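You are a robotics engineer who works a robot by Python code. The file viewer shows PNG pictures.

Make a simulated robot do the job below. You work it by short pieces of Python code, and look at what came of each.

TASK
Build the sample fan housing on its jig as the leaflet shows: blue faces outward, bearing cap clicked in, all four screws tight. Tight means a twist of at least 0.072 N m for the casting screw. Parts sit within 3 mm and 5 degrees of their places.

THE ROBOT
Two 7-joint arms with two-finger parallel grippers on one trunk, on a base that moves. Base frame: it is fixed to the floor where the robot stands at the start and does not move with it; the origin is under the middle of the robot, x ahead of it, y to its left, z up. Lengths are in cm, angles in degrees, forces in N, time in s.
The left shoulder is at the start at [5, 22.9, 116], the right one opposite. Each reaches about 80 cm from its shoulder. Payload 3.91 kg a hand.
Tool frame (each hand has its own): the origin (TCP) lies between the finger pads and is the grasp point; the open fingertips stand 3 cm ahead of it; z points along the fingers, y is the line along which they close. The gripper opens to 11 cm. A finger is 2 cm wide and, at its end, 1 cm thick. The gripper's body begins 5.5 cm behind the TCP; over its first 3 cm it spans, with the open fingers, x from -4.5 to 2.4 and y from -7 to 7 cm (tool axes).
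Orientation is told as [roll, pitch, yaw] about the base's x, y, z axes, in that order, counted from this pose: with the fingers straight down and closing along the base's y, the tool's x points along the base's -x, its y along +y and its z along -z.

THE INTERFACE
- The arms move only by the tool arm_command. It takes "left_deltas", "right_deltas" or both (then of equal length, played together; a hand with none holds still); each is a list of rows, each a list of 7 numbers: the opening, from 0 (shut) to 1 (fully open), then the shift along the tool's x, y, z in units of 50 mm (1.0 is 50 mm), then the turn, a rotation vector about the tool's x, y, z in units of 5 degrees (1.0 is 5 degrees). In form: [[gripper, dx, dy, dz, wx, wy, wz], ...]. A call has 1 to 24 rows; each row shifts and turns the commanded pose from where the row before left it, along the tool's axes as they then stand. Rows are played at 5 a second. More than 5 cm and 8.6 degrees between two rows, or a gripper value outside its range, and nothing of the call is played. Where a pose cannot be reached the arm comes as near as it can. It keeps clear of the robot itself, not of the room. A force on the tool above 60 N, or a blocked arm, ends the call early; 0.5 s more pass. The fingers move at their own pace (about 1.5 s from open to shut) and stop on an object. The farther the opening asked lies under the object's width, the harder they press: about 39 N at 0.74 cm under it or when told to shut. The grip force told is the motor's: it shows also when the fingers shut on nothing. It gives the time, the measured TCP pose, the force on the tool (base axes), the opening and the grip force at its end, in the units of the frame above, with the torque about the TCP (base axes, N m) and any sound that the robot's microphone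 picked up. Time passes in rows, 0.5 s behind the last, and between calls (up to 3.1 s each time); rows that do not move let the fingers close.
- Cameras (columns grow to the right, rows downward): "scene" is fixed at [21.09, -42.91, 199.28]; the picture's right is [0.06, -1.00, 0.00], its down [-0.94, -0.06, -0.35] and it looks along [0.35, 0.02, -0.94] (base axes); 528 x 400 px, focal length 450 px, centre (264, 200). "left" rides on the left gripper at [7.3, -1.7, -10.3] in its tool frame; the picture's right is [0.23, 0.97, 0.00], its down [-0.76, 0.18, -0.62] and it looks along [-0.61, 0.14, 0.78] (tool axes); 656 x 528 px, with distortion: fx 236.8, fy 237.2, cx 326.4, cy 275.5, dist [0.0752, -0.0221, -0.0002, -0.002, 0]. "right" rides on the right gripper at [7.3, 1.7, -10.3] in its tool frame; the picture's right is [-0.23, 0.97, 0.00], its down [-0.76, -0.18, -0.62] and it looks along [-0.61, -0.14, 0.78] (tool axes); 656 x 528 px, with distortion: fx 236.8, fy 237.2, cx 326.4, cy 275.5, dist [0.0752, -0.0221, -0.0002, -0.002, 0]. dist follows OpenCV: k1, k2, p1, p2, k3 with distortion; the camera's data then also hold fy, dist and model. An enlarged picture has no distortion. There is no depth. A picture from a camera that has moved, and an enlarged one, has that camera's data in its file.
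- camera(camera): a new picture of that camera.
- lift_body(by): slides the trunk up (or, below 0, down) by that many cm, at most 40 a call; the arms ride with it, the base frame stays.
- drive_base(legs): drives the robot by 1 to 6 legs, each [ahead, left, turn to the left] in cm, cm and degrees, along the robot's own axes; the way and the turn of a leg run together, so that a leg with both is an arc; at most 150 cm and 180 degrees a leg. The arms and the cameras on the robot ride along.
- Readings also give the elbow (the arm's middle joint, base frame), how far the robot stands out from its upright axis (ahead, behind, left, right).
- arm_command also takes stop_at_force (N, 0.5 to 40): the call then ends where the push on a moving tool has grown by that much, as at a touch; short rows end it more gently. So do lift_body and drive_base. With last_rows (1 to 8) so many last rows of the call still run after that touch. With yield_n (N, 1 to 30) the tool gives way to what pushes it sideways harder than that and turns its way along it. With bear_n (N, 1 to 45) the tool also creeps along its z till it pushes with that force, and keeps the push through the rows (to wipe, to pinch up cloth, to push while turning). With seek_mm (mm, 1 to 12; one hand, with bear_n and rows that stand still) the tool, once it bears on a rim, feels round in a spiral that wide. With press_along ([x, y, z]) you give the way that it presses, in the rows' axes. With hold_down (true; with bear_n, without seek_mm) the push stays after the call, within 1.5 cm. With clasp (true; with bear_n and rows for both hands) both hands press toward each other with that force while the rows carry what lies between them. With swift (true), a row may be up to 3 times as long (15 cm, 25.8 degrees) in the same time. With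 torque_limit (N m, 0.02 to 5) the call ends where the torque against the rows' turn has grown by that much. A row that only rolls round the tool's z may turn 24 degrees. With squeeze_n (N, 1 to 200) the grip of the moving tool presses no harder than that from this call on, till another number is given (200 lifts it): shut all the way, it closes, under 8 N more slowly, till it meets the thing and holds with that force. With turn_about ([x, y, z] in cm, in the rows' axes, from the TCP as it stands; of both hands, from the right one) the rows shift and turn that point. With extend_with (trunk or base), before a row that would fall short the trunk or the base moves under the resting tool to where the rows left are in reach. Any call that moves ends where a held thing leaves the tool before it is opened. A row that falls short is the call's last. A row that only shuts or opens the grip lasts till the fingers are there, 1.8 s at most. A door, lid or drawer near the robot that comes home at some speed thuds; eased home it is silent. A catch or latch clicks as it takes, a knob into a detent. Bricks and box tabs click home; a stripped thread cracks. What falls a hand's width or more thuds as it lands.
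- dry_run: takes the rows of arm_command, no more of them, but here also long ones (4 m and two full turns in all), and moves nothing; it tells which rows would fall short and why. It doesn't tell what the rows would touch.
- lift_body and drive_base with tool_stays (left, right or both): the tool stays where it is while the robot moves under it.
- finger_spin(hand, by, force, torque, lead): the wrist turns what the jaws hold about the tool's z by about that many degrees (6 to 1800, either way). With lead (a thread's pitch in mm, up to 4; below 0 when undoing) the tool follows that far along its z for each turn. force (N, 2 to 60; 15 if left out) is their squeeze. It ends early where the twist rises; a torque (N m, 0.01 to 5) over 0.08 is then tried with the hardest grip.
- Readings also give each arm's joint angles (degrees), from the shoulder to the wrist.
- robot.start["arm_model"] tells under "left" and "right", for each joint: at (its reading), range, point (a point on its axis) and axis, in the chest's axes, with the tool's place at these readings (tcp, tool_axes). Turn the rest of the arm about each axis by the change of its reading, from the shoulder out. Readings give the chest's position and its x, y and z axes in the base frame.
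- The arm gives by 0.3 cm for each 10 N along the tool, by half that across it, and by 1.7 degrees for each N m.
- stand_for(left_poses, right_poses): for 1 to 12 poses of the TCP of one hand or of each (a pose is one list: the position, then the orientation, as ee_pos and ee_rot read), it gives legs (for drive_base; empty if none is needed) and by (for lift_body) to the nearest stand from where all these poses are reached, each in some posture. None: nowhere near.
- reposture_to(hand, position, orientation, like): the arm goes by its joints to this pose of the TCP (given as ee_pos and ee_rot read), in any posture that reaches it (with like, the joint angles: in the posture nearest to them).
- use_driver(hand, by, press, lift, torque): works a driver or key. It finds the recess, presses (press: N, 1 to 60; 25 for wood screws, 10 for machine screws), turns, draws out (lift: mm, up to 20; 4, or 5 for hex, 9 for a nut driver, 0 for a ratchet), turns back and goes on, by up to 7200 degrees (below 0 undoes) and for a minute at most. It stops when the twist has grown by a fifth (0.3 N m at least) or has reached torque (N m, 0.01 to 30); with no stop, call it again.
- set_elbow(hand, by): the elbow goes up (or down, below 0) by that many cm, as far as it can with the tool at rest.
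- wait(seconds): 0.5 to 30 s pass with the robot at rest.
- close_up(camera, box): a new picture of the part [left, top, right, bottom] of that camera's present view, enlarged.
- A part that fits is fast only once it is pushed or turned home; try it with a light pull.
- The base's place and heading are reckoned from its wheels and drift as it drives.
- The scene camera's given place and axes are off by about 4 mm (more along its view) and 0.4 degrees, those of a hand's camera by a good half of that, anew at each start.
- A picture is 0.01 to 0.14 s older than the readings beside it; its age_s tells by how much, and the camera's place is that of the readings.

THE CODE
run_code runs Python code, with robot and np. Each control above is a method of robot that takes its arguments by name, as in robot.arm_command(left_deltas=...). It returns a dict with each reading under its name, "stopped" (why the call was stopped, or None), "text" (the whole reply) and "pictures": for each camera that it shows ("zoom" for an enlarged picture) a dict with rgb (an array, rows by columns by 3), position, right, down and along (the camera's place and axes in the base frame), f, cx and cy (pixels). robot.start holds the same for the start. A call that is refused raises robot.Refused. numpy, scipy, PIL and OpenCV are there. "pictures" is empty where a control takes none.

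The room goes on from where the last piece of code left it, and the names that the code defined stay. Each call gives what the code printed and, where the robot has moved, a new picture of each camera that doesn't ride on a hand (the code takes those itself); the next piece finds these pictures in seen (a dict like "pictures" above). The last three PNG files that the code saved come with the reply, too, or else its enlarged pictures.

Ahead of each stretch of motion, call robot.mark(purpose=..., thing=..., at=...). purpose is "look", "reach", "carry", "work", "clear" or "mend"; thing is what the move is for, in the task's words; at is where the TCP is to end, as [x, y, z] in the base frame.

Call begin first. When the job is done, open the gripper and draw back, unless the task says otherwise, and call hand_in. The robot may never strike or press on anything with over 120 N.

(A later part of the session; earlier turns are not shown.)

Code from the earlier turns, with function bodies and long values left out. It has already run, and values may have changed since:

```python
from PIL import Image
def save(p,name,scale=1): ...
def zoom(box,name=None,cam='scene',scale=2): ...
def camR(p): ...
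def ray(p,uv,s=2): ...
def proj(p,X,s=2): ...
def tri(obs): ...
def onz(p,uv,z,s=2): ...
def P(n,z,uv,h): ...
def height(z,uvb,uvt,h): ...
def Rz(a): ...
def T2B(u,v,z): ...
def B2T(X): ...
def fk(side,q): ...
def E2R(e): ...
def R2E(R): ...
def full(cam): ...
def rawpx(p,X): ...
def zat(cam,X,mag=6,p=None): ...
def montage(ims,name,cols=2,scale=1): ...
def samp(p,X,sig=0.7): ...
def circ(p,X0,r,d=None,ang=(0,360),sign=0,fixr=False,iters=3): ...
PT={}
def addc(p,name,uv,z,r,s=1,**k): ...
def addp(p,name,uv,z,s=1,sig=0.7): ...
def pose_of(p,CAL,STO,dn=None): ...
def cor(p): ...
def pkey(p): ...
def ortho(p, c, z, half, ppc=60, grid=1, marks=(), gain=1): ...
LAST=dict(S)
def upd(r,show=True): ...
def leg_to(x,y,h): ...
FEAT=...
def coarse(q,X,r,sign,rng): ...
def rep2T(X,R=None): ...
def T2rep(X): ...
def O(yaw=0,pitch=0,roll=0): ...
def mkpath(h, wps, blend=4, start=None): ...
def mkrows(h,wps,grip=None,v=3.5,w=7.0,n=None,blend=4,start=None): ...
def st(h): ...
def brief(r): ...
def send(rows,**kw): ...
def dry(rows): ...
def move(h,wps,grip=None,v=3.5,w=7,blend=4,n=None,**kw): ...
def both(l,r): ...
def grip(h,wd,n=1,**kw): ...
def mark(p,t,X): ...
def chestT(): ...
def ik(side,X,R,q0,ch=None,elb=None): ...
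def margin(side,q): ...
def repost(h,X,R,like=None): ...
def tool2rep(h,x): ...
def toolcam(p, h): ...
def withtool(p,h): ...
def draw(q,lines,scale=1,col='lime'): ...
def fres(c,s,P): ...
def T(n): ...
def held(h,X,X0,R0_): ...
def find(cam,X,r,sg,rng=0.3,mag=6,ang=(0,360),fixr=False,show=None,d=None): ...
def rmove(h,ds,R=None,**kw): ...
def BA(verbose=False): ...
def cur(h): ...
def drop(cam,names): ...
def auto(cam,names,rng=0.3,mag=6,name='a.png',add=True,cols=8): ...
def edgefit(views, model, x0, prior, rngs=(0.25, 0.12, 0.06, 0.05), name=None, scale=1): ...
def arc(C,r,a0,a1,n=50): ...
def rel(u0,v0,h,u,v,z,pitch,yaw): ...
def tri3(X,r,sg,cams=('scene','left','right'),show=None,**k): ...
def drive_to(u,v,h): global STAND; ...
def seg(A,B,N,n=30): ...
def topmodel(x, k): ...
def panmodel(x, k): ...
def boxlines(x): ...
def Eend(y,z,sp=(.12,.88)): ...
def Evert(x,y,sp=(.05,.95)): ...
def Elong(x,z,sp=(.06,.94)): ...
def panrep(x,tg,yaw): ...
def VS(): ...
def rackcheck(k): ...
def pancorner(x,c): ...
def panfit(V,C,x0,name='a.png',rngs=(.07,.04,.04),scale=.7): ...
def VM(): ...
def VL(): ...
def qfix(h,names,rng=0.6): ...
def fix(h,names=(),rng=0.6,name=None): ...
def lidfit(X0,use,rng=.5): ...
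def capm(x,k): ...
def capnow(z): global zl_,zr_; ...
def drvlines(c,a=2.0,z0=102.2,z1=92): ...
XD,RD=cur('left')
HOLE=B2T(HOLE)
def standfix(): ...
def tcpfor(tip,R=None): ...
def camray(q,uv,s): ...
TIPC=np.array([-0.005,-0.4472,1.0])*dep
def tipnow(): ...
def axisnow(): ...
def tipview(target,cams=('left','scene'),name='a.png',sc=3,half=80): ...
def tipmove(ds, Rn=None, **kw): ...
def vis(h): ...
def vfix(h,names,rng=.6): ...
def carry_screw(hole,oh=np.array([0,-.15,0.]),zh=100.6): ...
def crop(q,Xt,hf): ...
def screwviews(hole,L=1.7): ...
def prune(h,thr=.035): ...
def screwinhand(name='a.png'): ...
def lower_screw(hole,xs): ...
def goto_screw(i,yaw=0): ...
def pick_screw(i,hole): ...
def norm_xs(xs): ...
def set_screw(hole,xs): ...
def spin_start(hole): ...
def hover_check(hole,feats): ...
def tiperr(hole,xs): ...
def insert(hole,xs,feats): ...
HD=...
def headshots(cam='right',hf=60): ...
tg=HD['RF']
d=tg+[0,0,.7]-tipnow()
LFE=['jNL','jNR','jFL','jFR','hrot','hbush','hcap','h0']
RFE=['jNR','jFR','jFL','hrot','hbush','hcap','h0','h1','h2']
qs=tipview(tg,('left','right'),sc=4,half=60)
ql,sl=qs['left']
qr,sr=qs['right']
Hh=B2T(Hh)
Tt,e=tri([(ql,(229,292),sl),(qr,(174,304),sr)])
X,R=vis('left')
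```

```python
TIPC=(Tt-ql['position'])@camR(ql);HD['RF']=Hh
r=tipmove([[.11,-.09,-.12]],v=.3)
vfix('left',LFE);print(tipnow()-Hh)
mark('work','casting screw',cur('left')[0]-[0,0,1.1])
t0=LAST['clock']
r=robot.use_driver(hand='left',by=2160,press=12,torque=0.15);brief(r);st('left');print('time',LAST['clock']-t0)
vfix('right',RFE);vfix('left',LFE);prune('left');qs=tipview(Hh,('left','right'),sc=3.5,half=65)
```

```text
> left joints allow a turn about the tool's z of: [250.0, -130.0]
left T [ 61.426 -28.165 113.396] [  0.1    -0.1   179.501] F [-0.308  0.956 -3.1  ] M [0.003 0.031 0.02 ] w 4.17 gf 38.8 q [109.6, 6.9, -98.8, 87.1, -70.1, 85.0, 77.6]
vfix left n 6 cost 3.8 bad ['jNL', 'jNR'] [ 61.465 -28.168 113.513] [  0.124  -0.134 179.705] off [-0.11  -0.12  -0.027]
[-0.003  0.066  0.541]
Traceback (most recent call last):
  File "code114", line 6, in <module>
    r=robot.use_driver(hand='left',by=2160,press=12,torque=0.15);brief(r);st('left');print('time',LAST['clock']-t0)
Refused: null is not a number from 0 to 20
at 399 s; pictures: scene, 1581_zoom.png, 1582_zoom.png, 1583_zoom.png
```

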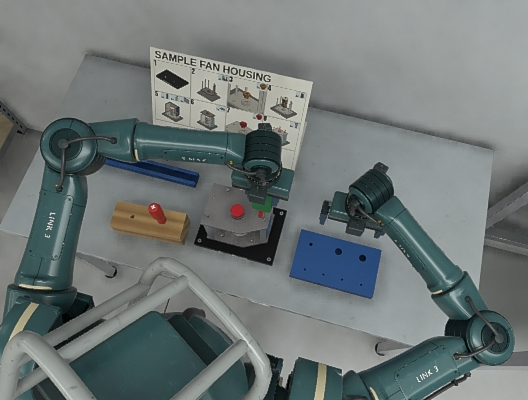

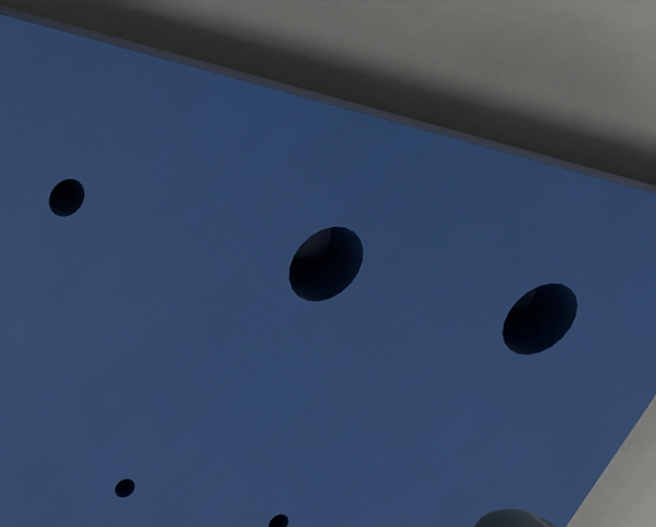

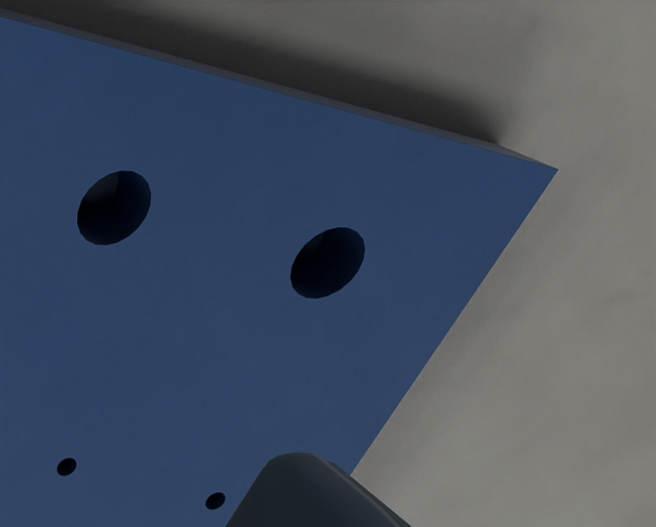

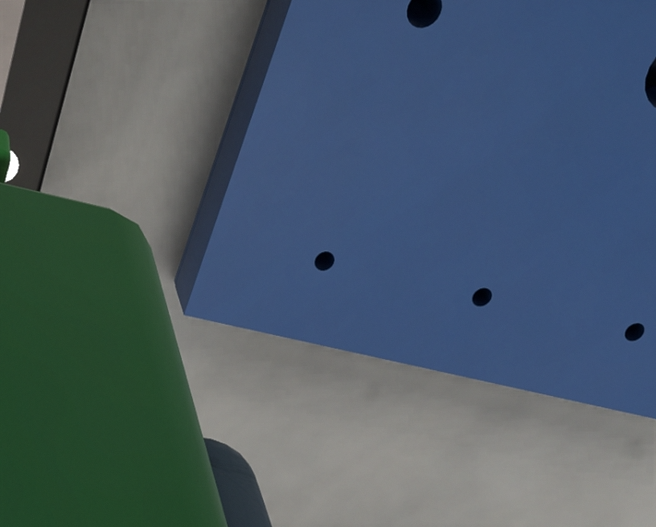

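```python
t0=LAST['clock']
r=robot.use_driver(hand='left',by=2160,press=12,lift=4,torque=0.15);brief(r);st('left');print('time',LAST['clock']-t0)
vfix('right',RFE);vfix('left',LFE);prune('left');qs=tipview(Hh,('left','right'),sc=3.5,half=65)
```

```text
> heard: click
  > turned: 0.0
  > stopped: the twist has grown
left T [ 61.614 -28.291 112.333] [   0.      -0.9   -179.099] F [-0.14   0.174 -5.5  ] M [-0.007  0.08   0.12 ] w 4.17 gf 38.5 q [108.1, 6.5, -99.4, 86.4, -70.6, 84.4, 78.6]
time 23.599999999999966
vfix right n 9 cost 7.0 bad [] [ 62.409 -47.51  107.189] [   0.245    0.112 -179.703] off [-0.016 -0.137 -0.171]
vfix left n 6 cost 5.8 bad ['jNL', 'jNR'] [ 61.655 -28.279 112.257] [   0.068   -0.981 -178.792] off [-0.068 -0.109 -0.103]
tip [ 61.669 -28.299  95.153] tip-target [-0.066 -0.026 -0.717] axis [   0.065   -0.946 -178.797]
at 422 s; pictures: scene, a.png
```

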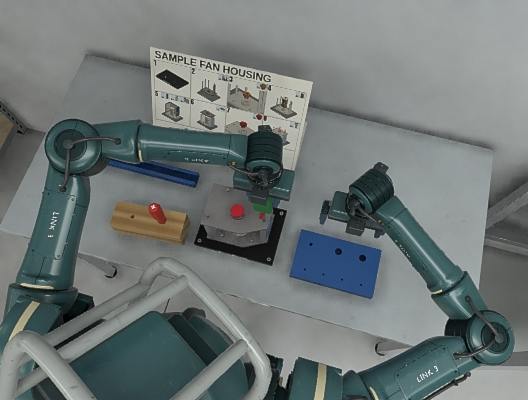

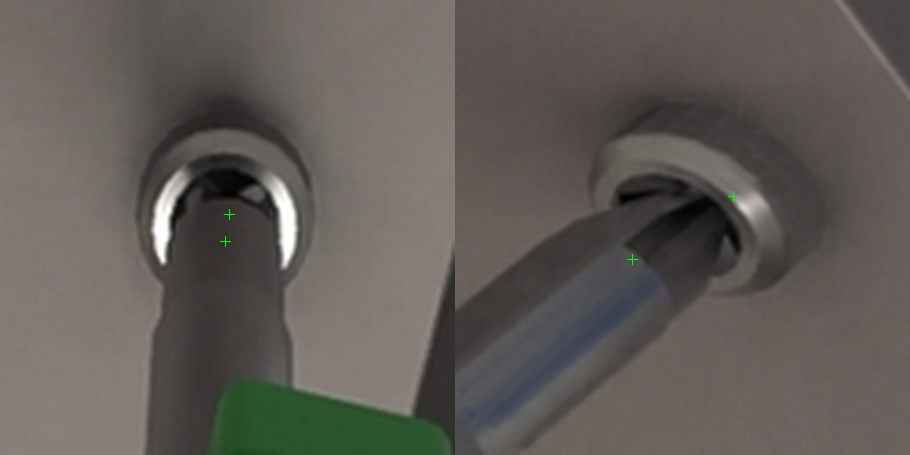

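```python
TIP=np.array([.3,0,17.1])
def goto_head(n):
    tg=HD[n];X,R=cur('left');tp=tipnow();d=tg+[0,0,.6]-tp;mark('reach','casting screw',X+d)
    Ra=axisnow();Q=O(180)@Ra.T;arm=Ra@TIP;c=arm-Q@arm
    r=move('left',[(X+[0,0,.9],R),(X+[0,0,2.3],None),(X+c+[d[0],d[1],2.3],Q@R),(X+c+d,Q@R)],v=1.1,blend=.7)
    vfix('right',RFE);vfix('left',LFE);prune('left')
    Y,_=find('left',tg,.366,-1,rng=0,ang=(-110,110),fixr=True,d=.14);HD[n]=Y
    return tipview(Y,('left','right'),sc=3,half=65)
qs=goto_head('BR')
```

```text
> left joints allow a turn about the tool's z of: [240.0, -130.0]
left T [ 66.394 -25.338 113.697] [ -0.3     0.2   179.801] F [-0.251 -0.259 -2.2  ] M [-0.002  0.01  -0.05 ] w 4.17 gf 38.7 q [107.9, 8.6, -99.4, 78.8, -71.5, 87.4, 68.4]
vfix right n 9 cost 6.7 bad [] [ 62.403 -47.498 107.186] [   0.249    0.121 -179.698] off [-0.011 -0.133 -0.174]
vfix left n 6 cost 5.6 bad ['jNL', 'jNR'] [ 66.443 -25.449 113.675] [ -0.201  -0.07  179.98 ] off [-0.019 -0.219 -0.125]
find left [ 66.779 -25.38   95.87 ] d [0.059 0.05 ] r 0.366 e 0.003
tip [ 66.728 -25.388  96.574] tip-target [-0.051 -0.008  0.704] axis [ -0.204  -0.035 179.976]
at 425 s; pictures: scene, a.png
```

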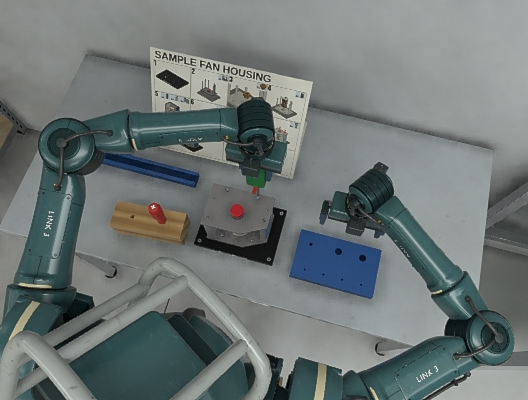

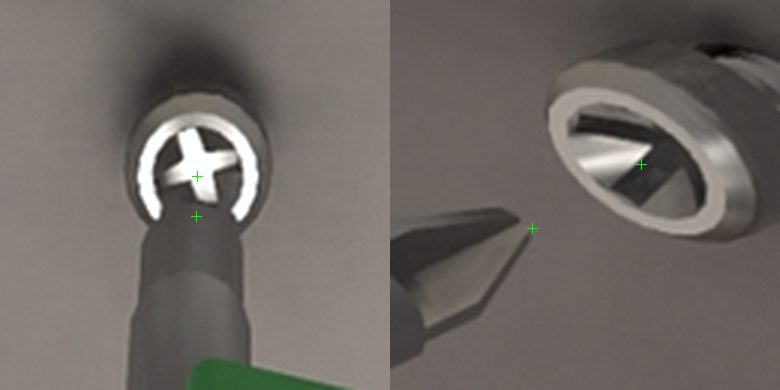

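```python
def drive(n):
    mark('work','casting screw',cur('left')[0]-[0,0,1.3]);t0=LAST['clock']
    r=robot.use_driver(hand='left',by=2160,press=12,lift=4,torque=0.15);brief(r);st('left');print('time',LAST['clock']-t0)
    vfix('right',RFE);vfix('left',LFE);prune('left');return tipview(HD[n],('left','right'),sc=3,half=65)
qs=drive('BR')
```

```text
> heard: click
  > turned: 0.0
  > stopped: the twist has grown
left T [ 66.981 -25.387 112.325] [   0.3     -1.2   -178.599] F [-0.523 -0.42  -5.2  ] M [-0.005  0.071  0.03 ] w 4.17 gf 38.5 q [106.1, 8.6, -99.9, 77.8, -71.8, 86.6, 68.9]
time 19.799999999999955
vfix right n 18 cost 12.5 bad [] [ 62.416 -47.509 107.185] [   0.235    0.1   -179.696] off [-0.009 -0.136 -0.175]
vfix left n 6 cost 4.8 bad ['jNL', 'jNR'] [ 66.804 -25.346 112.271] [   0.211   -1.223 -178.387] off [-0.196 -0.178 -0.179]
tip [ 66.748 -25.41   95.167] tip-target [-0.031 -0.03  -0.703] axis [   0.209   -1.189 -178.392]
at 444 s; pictures: scene, a.png
```

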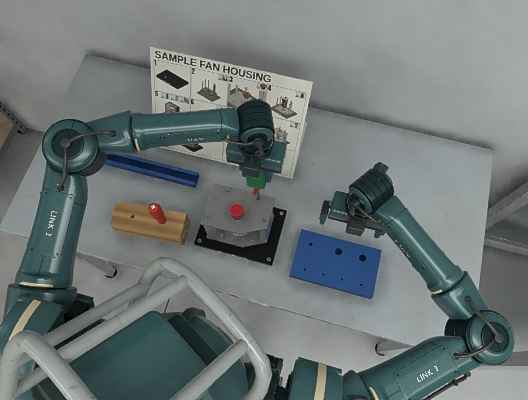

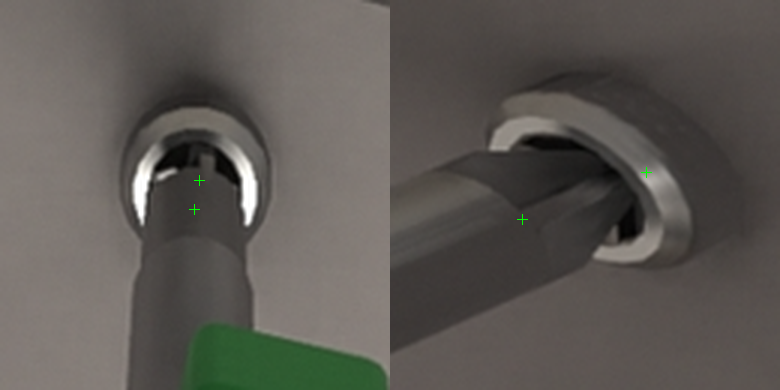

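```python
qs=goto_head('BL');e=tipnow()-HD['BL']
Image.open('a.png').save('b.png')
if np.hypot(*e[:2])<.12 and .3<e[2]<1.0: qs=drive('BL')
```

```text
> left joints allow a turn about the tool's z of: [240.0, -110.0]
left T [ 66.403 -17.461 113.731] [  0.      0.1   179.701] F [ 0.426  0.399 -3.3  ] M [0.015 0.024 0.01 ] w 4.17 gf 38.9 q [108.3, 22.7, -99.6, 89.5, -73.2, 87.8, 65.0]
vfix right n 9 cost 6.5 bad [] [ 62.393 -47.498 107.179] [   0.258    0.145 -179.702] off [-0.023 -0.123 -0.171]
vfix left n 7 cost 6.2 bad ['jNR'] [ 66.367 -17.373 113.711] [  0.058   0.041 179.89 ] off [-0.233 -0.09  -0.199]
find left [ 66.705 -17.413  95.86 ] d [-0.005  0.057] r 0.366 e 0.003
tip [ 66.686 -17.391  96.609] tip-target [-0.019  0.022  0.749] axis [  0.056   0.076 179.886]
  > heard: click
  > turned: 0.0
  > stopped: the twist has grown
left T [ 66.474 -17.3   112.181] [   0.1     -0.4   -178.699] F [-0.272 -0.161 -6.7  ] M [-0.008  0.039  0.11 ] w 4.17 gf 38.2 q [106.7, 22.6, -100.1, 89.4, -74.2, 86.8, 66.6]
time 22.0
vfix right n 9 cost 6.9 bad [] [ 62.417 -47.501 107.188] [   0.24     0.107 -179.695] off [-0.006 -0.137 -0.172]
vfix left n 7 cost 6.1 bad ['jNR'] [ 66.533 -17.412 112.276] [   0.149   -0.453 -178.488] off [-0.174 -0.202 -0.104]
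tip [ 66.705 -17.452  95.173] tip-target [-0.    -0.039 -0.687] axis [   0.147   -0.418 -178.492]
at 469 s; pictures: scene, b.png, a.png
```

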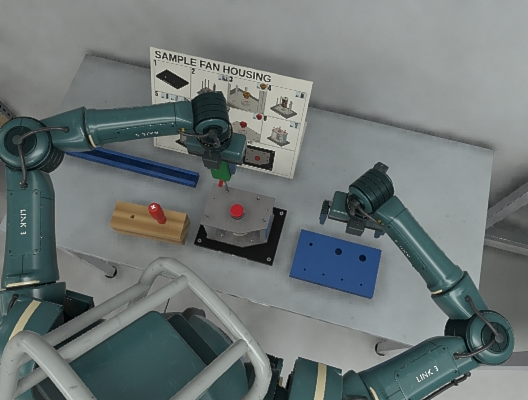

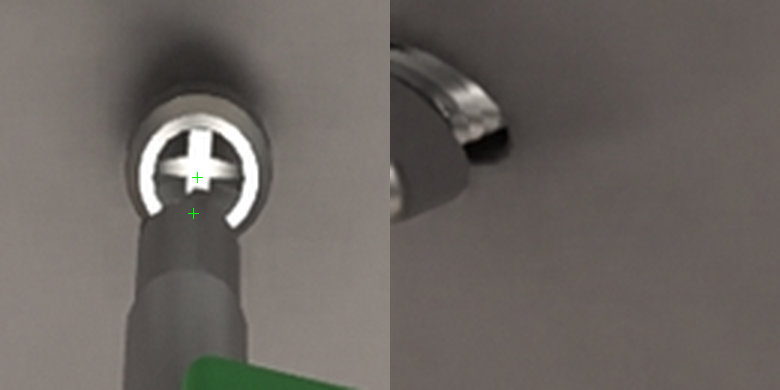

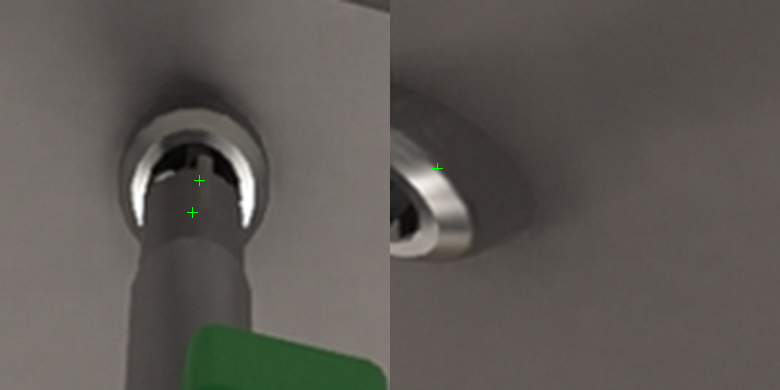

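```python
qs=goto_head('LF');e=tipnow()-HD['LF']
Image.open('a.png').save('b.png')
if np.hypot(*e[:2])<.12 and .3<e[2]<1.0: qs=drive('LF')
```

```text
> left joints allow a turn about the tool's z of: [250.0, -100.0]
left T [ 58.642 -14.556 113.656] [  -0.1     -0.1   -179.999] F [-0.475  0.307 -3.3  ] M [0.035 0.028 0.04 ] w 4.17 gf 39.2 q [110.4, 32.8, -98.0, 110.4, -72.8, 87.2, 76.2]
vfix right n 18 cost 12.6 bad [] [ 62.396 -47.498 107.176] [   0.244    0.136 -179.698] off [-0.02  -0.123 -0.174]
vfix left n 7 cost 7.3 bad ['jNR'] [ 58.66  -14.601 113.65 ] [  -0.056   -0.214 -179.839] off [-0.156 -0.248 -0.11 ]
find left [ 58.954 -14.679  95.86 ] d [ 0.034 -0.009] r 0.366 e 0.003
tip [ 58.902 -14.584  96.548] tip-target [-0.052  0.095  0.688] axis [  -0.058   -0.18  -179.844]
  > heard: click
  > turned: 0.0
  > stopped: the twist has grown
left T [ 58.929 -14.668 112.31 ] [   0.1     -0.8   -178.399] F [-0.483  0.817 -7.1  ] M [-0.052  0.05   0.14 ] w 4.17 gf 38.5 q [108.4, 32.7, -98.5, 109.8, -74.0, 86.4, 77.3]
time 22.5
vfix right n 9 cost 6.4 bad [] [ 62.408 -47.49  107.197] [   0.258    0.125 -179.696] off [-0.015 -0.127 -0.173]
vfix left n 7 cost 7.8 bad ['jNR'] [ 58.94  -14.634 112.254] [   0.225   -0.973 -178.205] off [-0.145 -0.214 -0.166]
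tip [ 58.959 -14.7    95.15 ] tip-target [ 0.004 -0.022 -0.71 ] axis [   0.223   -0.939 -178.209]
at 495 s; pictures: scene, b.png, a.png
```

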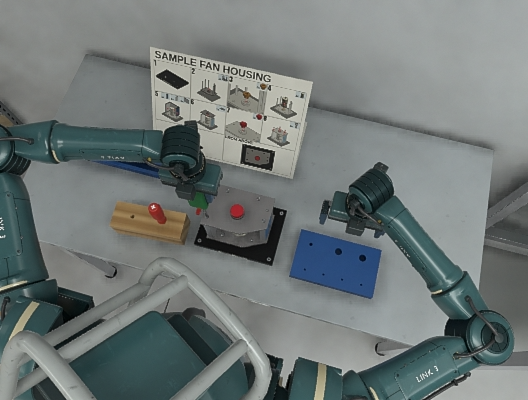

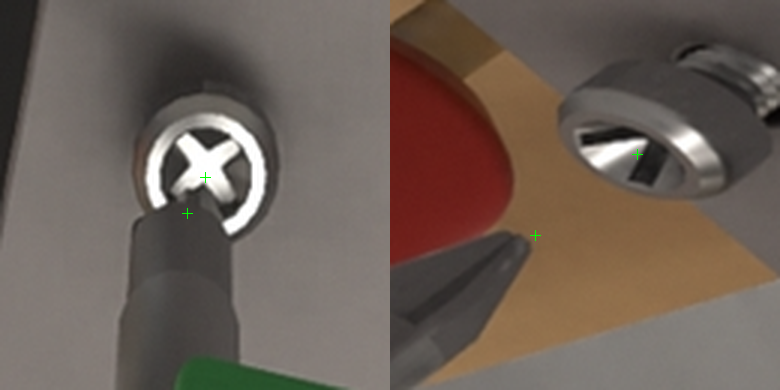

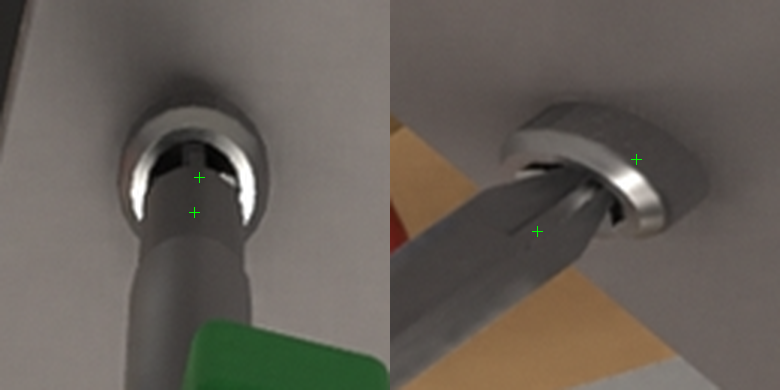

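```python
X,R=cur('left');tp=tipnow();d=HOLE+[0,0,1.2]-tp;Ra=axisnow();Q=O(184)@Ra.T;arm=Ra@TIP;c=arm-Q@arm
mark('carry','electric driver',XD)
rows={'left':mkrows('left',[(X+[0,0,1.5],R),(X+[0,0,6.5],None),(X+c+[d[0],d[1],6.5],Q@R),(X+c+d,Q@R)],v=2.4,blend=3)}
dd=dry(rows)
if 'every row' in dd['text']:
    send(rows);vfix('left',['jNL','jFL','jFR'])
    sh=[];Y,_=find('left',HOLE,.62,1,rng=0,ang=(-120,120),d=.2,show=sh)
    qs=tipview(Y,('left','scene'),sc=3,half=75)
```

```text
dry: every row is in reach
  > left joints allow a turn about the tool's z of: [220.0, -110.0]
left T [ 56.117   6.066 105.234] [  -0.1      0.1   -176.599] F [ 0.161 -0.272 -1.6  ] M [0.01  0.002 0.   ] w 4.17 gf 39.1 q [102.7, 72.1, -104.2, 123.0, -88.1, 86.1, 54.0]
vfix left n 2 cost 1.7 bad [] [ 56.084   6.146 105.289] [   0.099   -0.116 -176.566] off [-0.178 -0.135 -0.111]
find left [56.163  6.072 86.942] d [0.019 0.009] r 0.545 e 0.004
tip [56.358  6.133 88.187] tip-target [0.195 0.061 1.245] axis [   0.097   -0.082 -176.571]
at 498 s; pictures: scene, a.png
```

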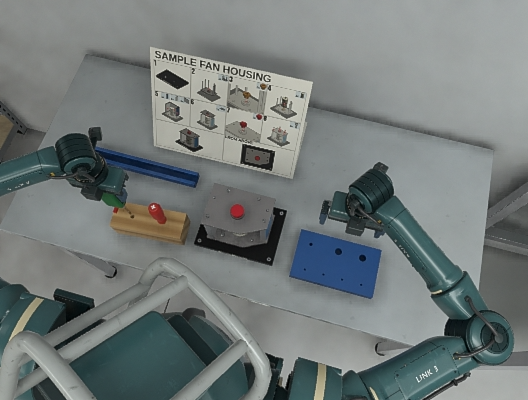

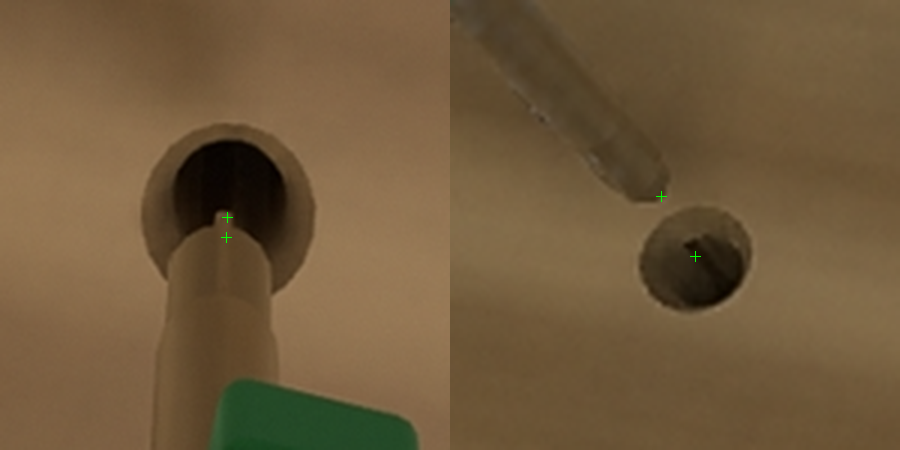

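```python
X,R=cur('left')
r=rmove('left',[(-.17,-.07,-.7),(-.15,-.1,97.55-X[2])],v=.5,blend=.2,stop_at_force=7)
vfix('left',['jNL','jFL']);save(zat('scene',T2B(56.2,6,93),5),'a.png')
```

```text
> left joints allow a turn about the tool's z of: [220.0, -110.0]
left T [55.626  6.04  97.699] [   0.       0.1   -176.199] F [ 2.318  1.113 -2.4  ] M [ 0.016 -0.17   0.   ] w 4.17 gf 38.9 q [94.9, 70.4, -111.0, 121.6, -97.5, 75.2, 56.0]
vfix left n 2 cost 1.5 bad [] [55.766  6.02  97.679] [   0.259   -0.006 -176.002] off [-0.038 -0.154 -0.131]
at 502 s; pictures: scene, a.png
```

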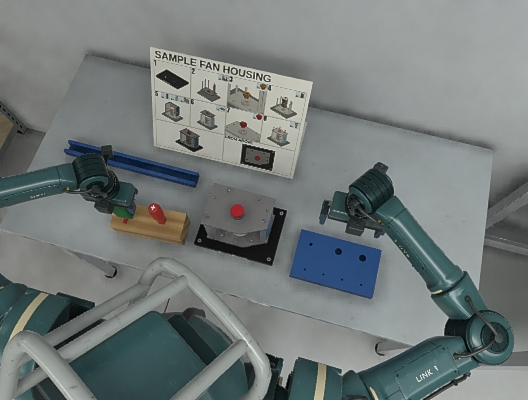

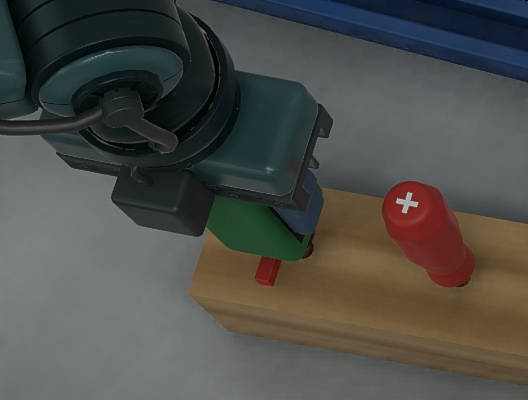

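```python
X,R=cur('left');mark('clear','electric driver',(60,6,113))
rows=mkrows('left',[(X+[.12,0,-.08],R)]);send({'left':rows+[[6.8/11,0,0,0,0,0,0]]})
X,R=cur('left');rows=mkrows('left',[(X+[0,0,12],R),((60,6,113),R)],v=2.4,blend=2.5)
for i in range(len(rows)-3,len(rows)): rows[i][0]=1.0
send({'left':rows})
vfix('left',['jNL','jFL','jFR','hbush','hcap']);prune('left');vfix('right',RFE)
sh=[]
for n in ('LF','BL','BR','RF'):
    Y=tri3([HD[n][0],HD[n][1],95.55],.366,-1,('scene','left'),show=sh,rng=.12);print(n,'head top over plate',Y[2]-95.17)
montage(sh,'b.png',8,.6)
montage([zat('scene',T2B(62,-21.5,91),5),zat('left',T2B(63,-20,90),2.6),zat('right',T2B(63,-25,92),2.6),zat('scene',T2B(56.2,2,93),4.5)],'a.png')
```

```text
> left joints allow a turn about the tool's z of: [220.0, -110.0]
left T [55.999  6.079 97.539] [   0.       0.1   -176.199] F [0.328 0.378 0.4  ] M [ 0.048 -0.031  0.01 ] w 6.76 gf 0.0 q [94.7, 70.3, -111.0, 121.2, -97.5, 75.0, 55.8]
  > left joints allow a turn about the tool's z of: [220.0, -120.0]
left T [ 60.004   5.833 113.059] [   0.       0.2   -176.199] F [-0.307 -0.475  0.1  ] M [ 0.004 -0.02  -0.01 ] w 11.0 gf 0.1 q [110.3, 65.5, -99.6, 112.5, -79.0, 94.9, 51.0]
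vfix left n 5 cost 5.1 bad [] [ 59.74    5.727 113.157] [  -0.016    0.289 -175.939] off [-0.302 -0.26  -0.033]
vfix right n 9 cost 6.6 bad [] [ 62.388 -47.497 107.187] [   0.251    0.12  -179.692] off [-0.004 -0.138 -0.173]
tri [ 58.976 -14.717  95.542] [0.015 0.015]
LF head top over plate 0.3722532044241973
tri [ 66.758 -17.57   95.45 ] [0.003 0.003]
BL head top over plate 0.27952275084011546
tri [ 66.722 -25.508  95.466] [0.019 0.019]
BR head top over plate 0.29575938940905644
tri [ 61.595 -28.268  95.555] [0.005 0.005]
RF head top over plate 0.38504536871633377
at 505 s; pictures: scene, b.png, a.png
```

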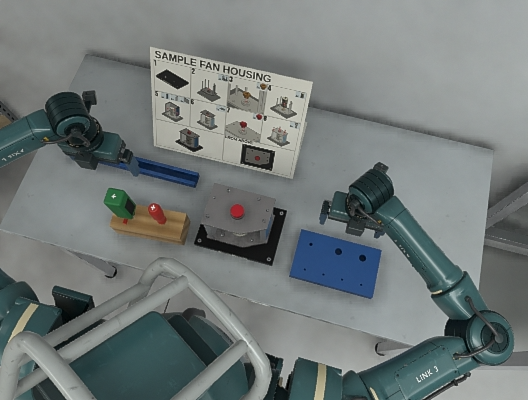

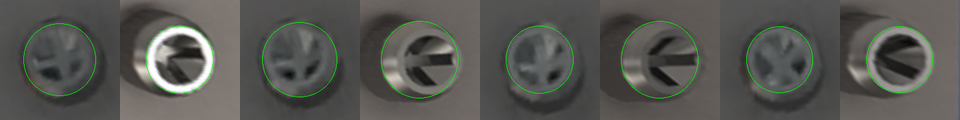

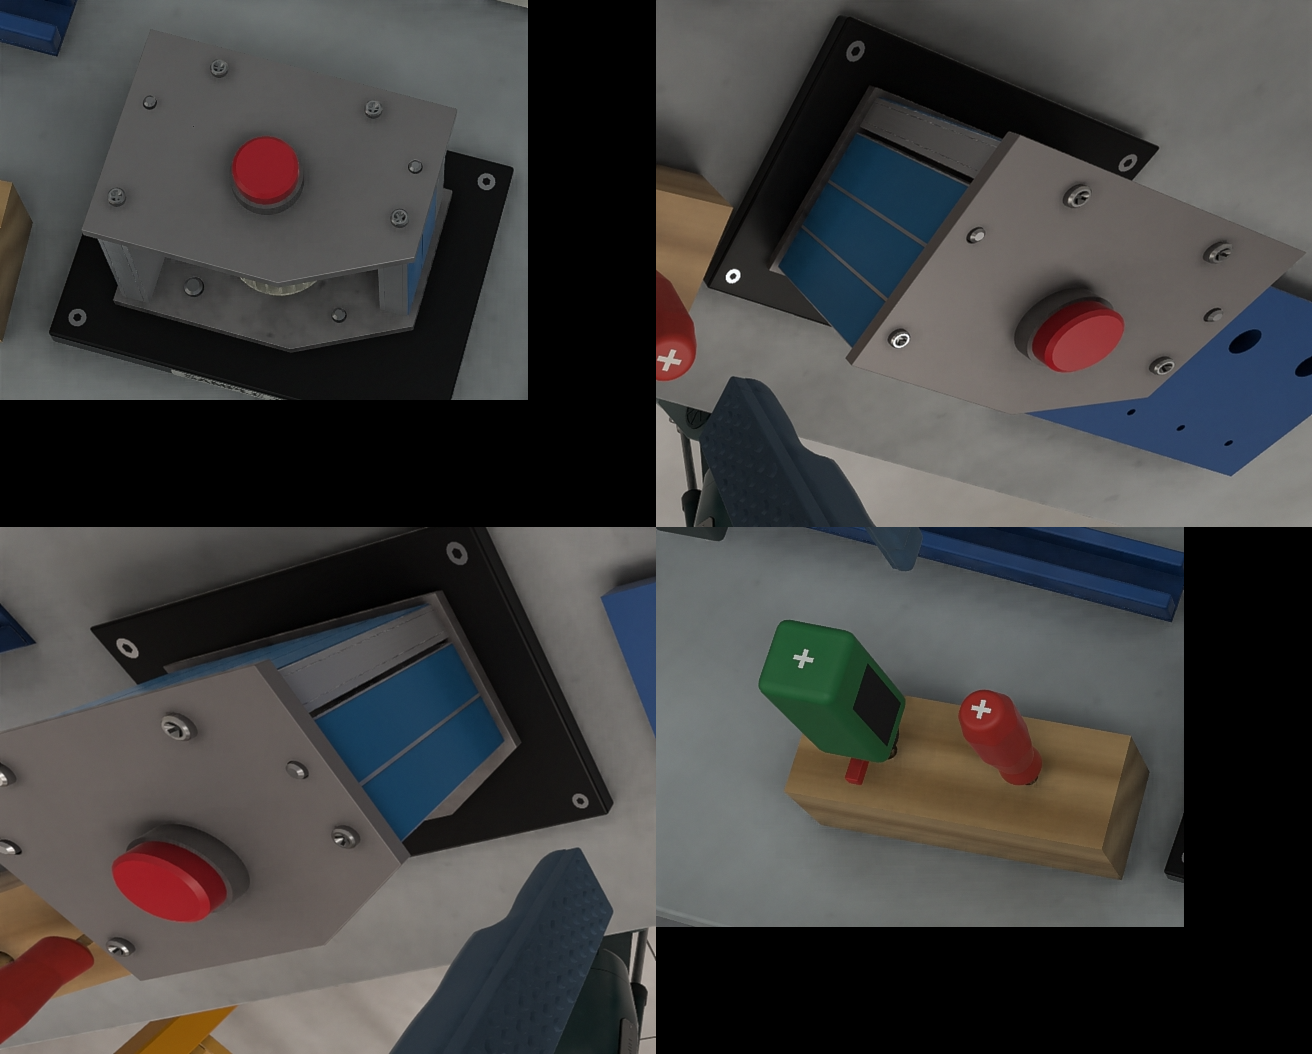

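Request:
hand_in()

```text
Handed in.
```

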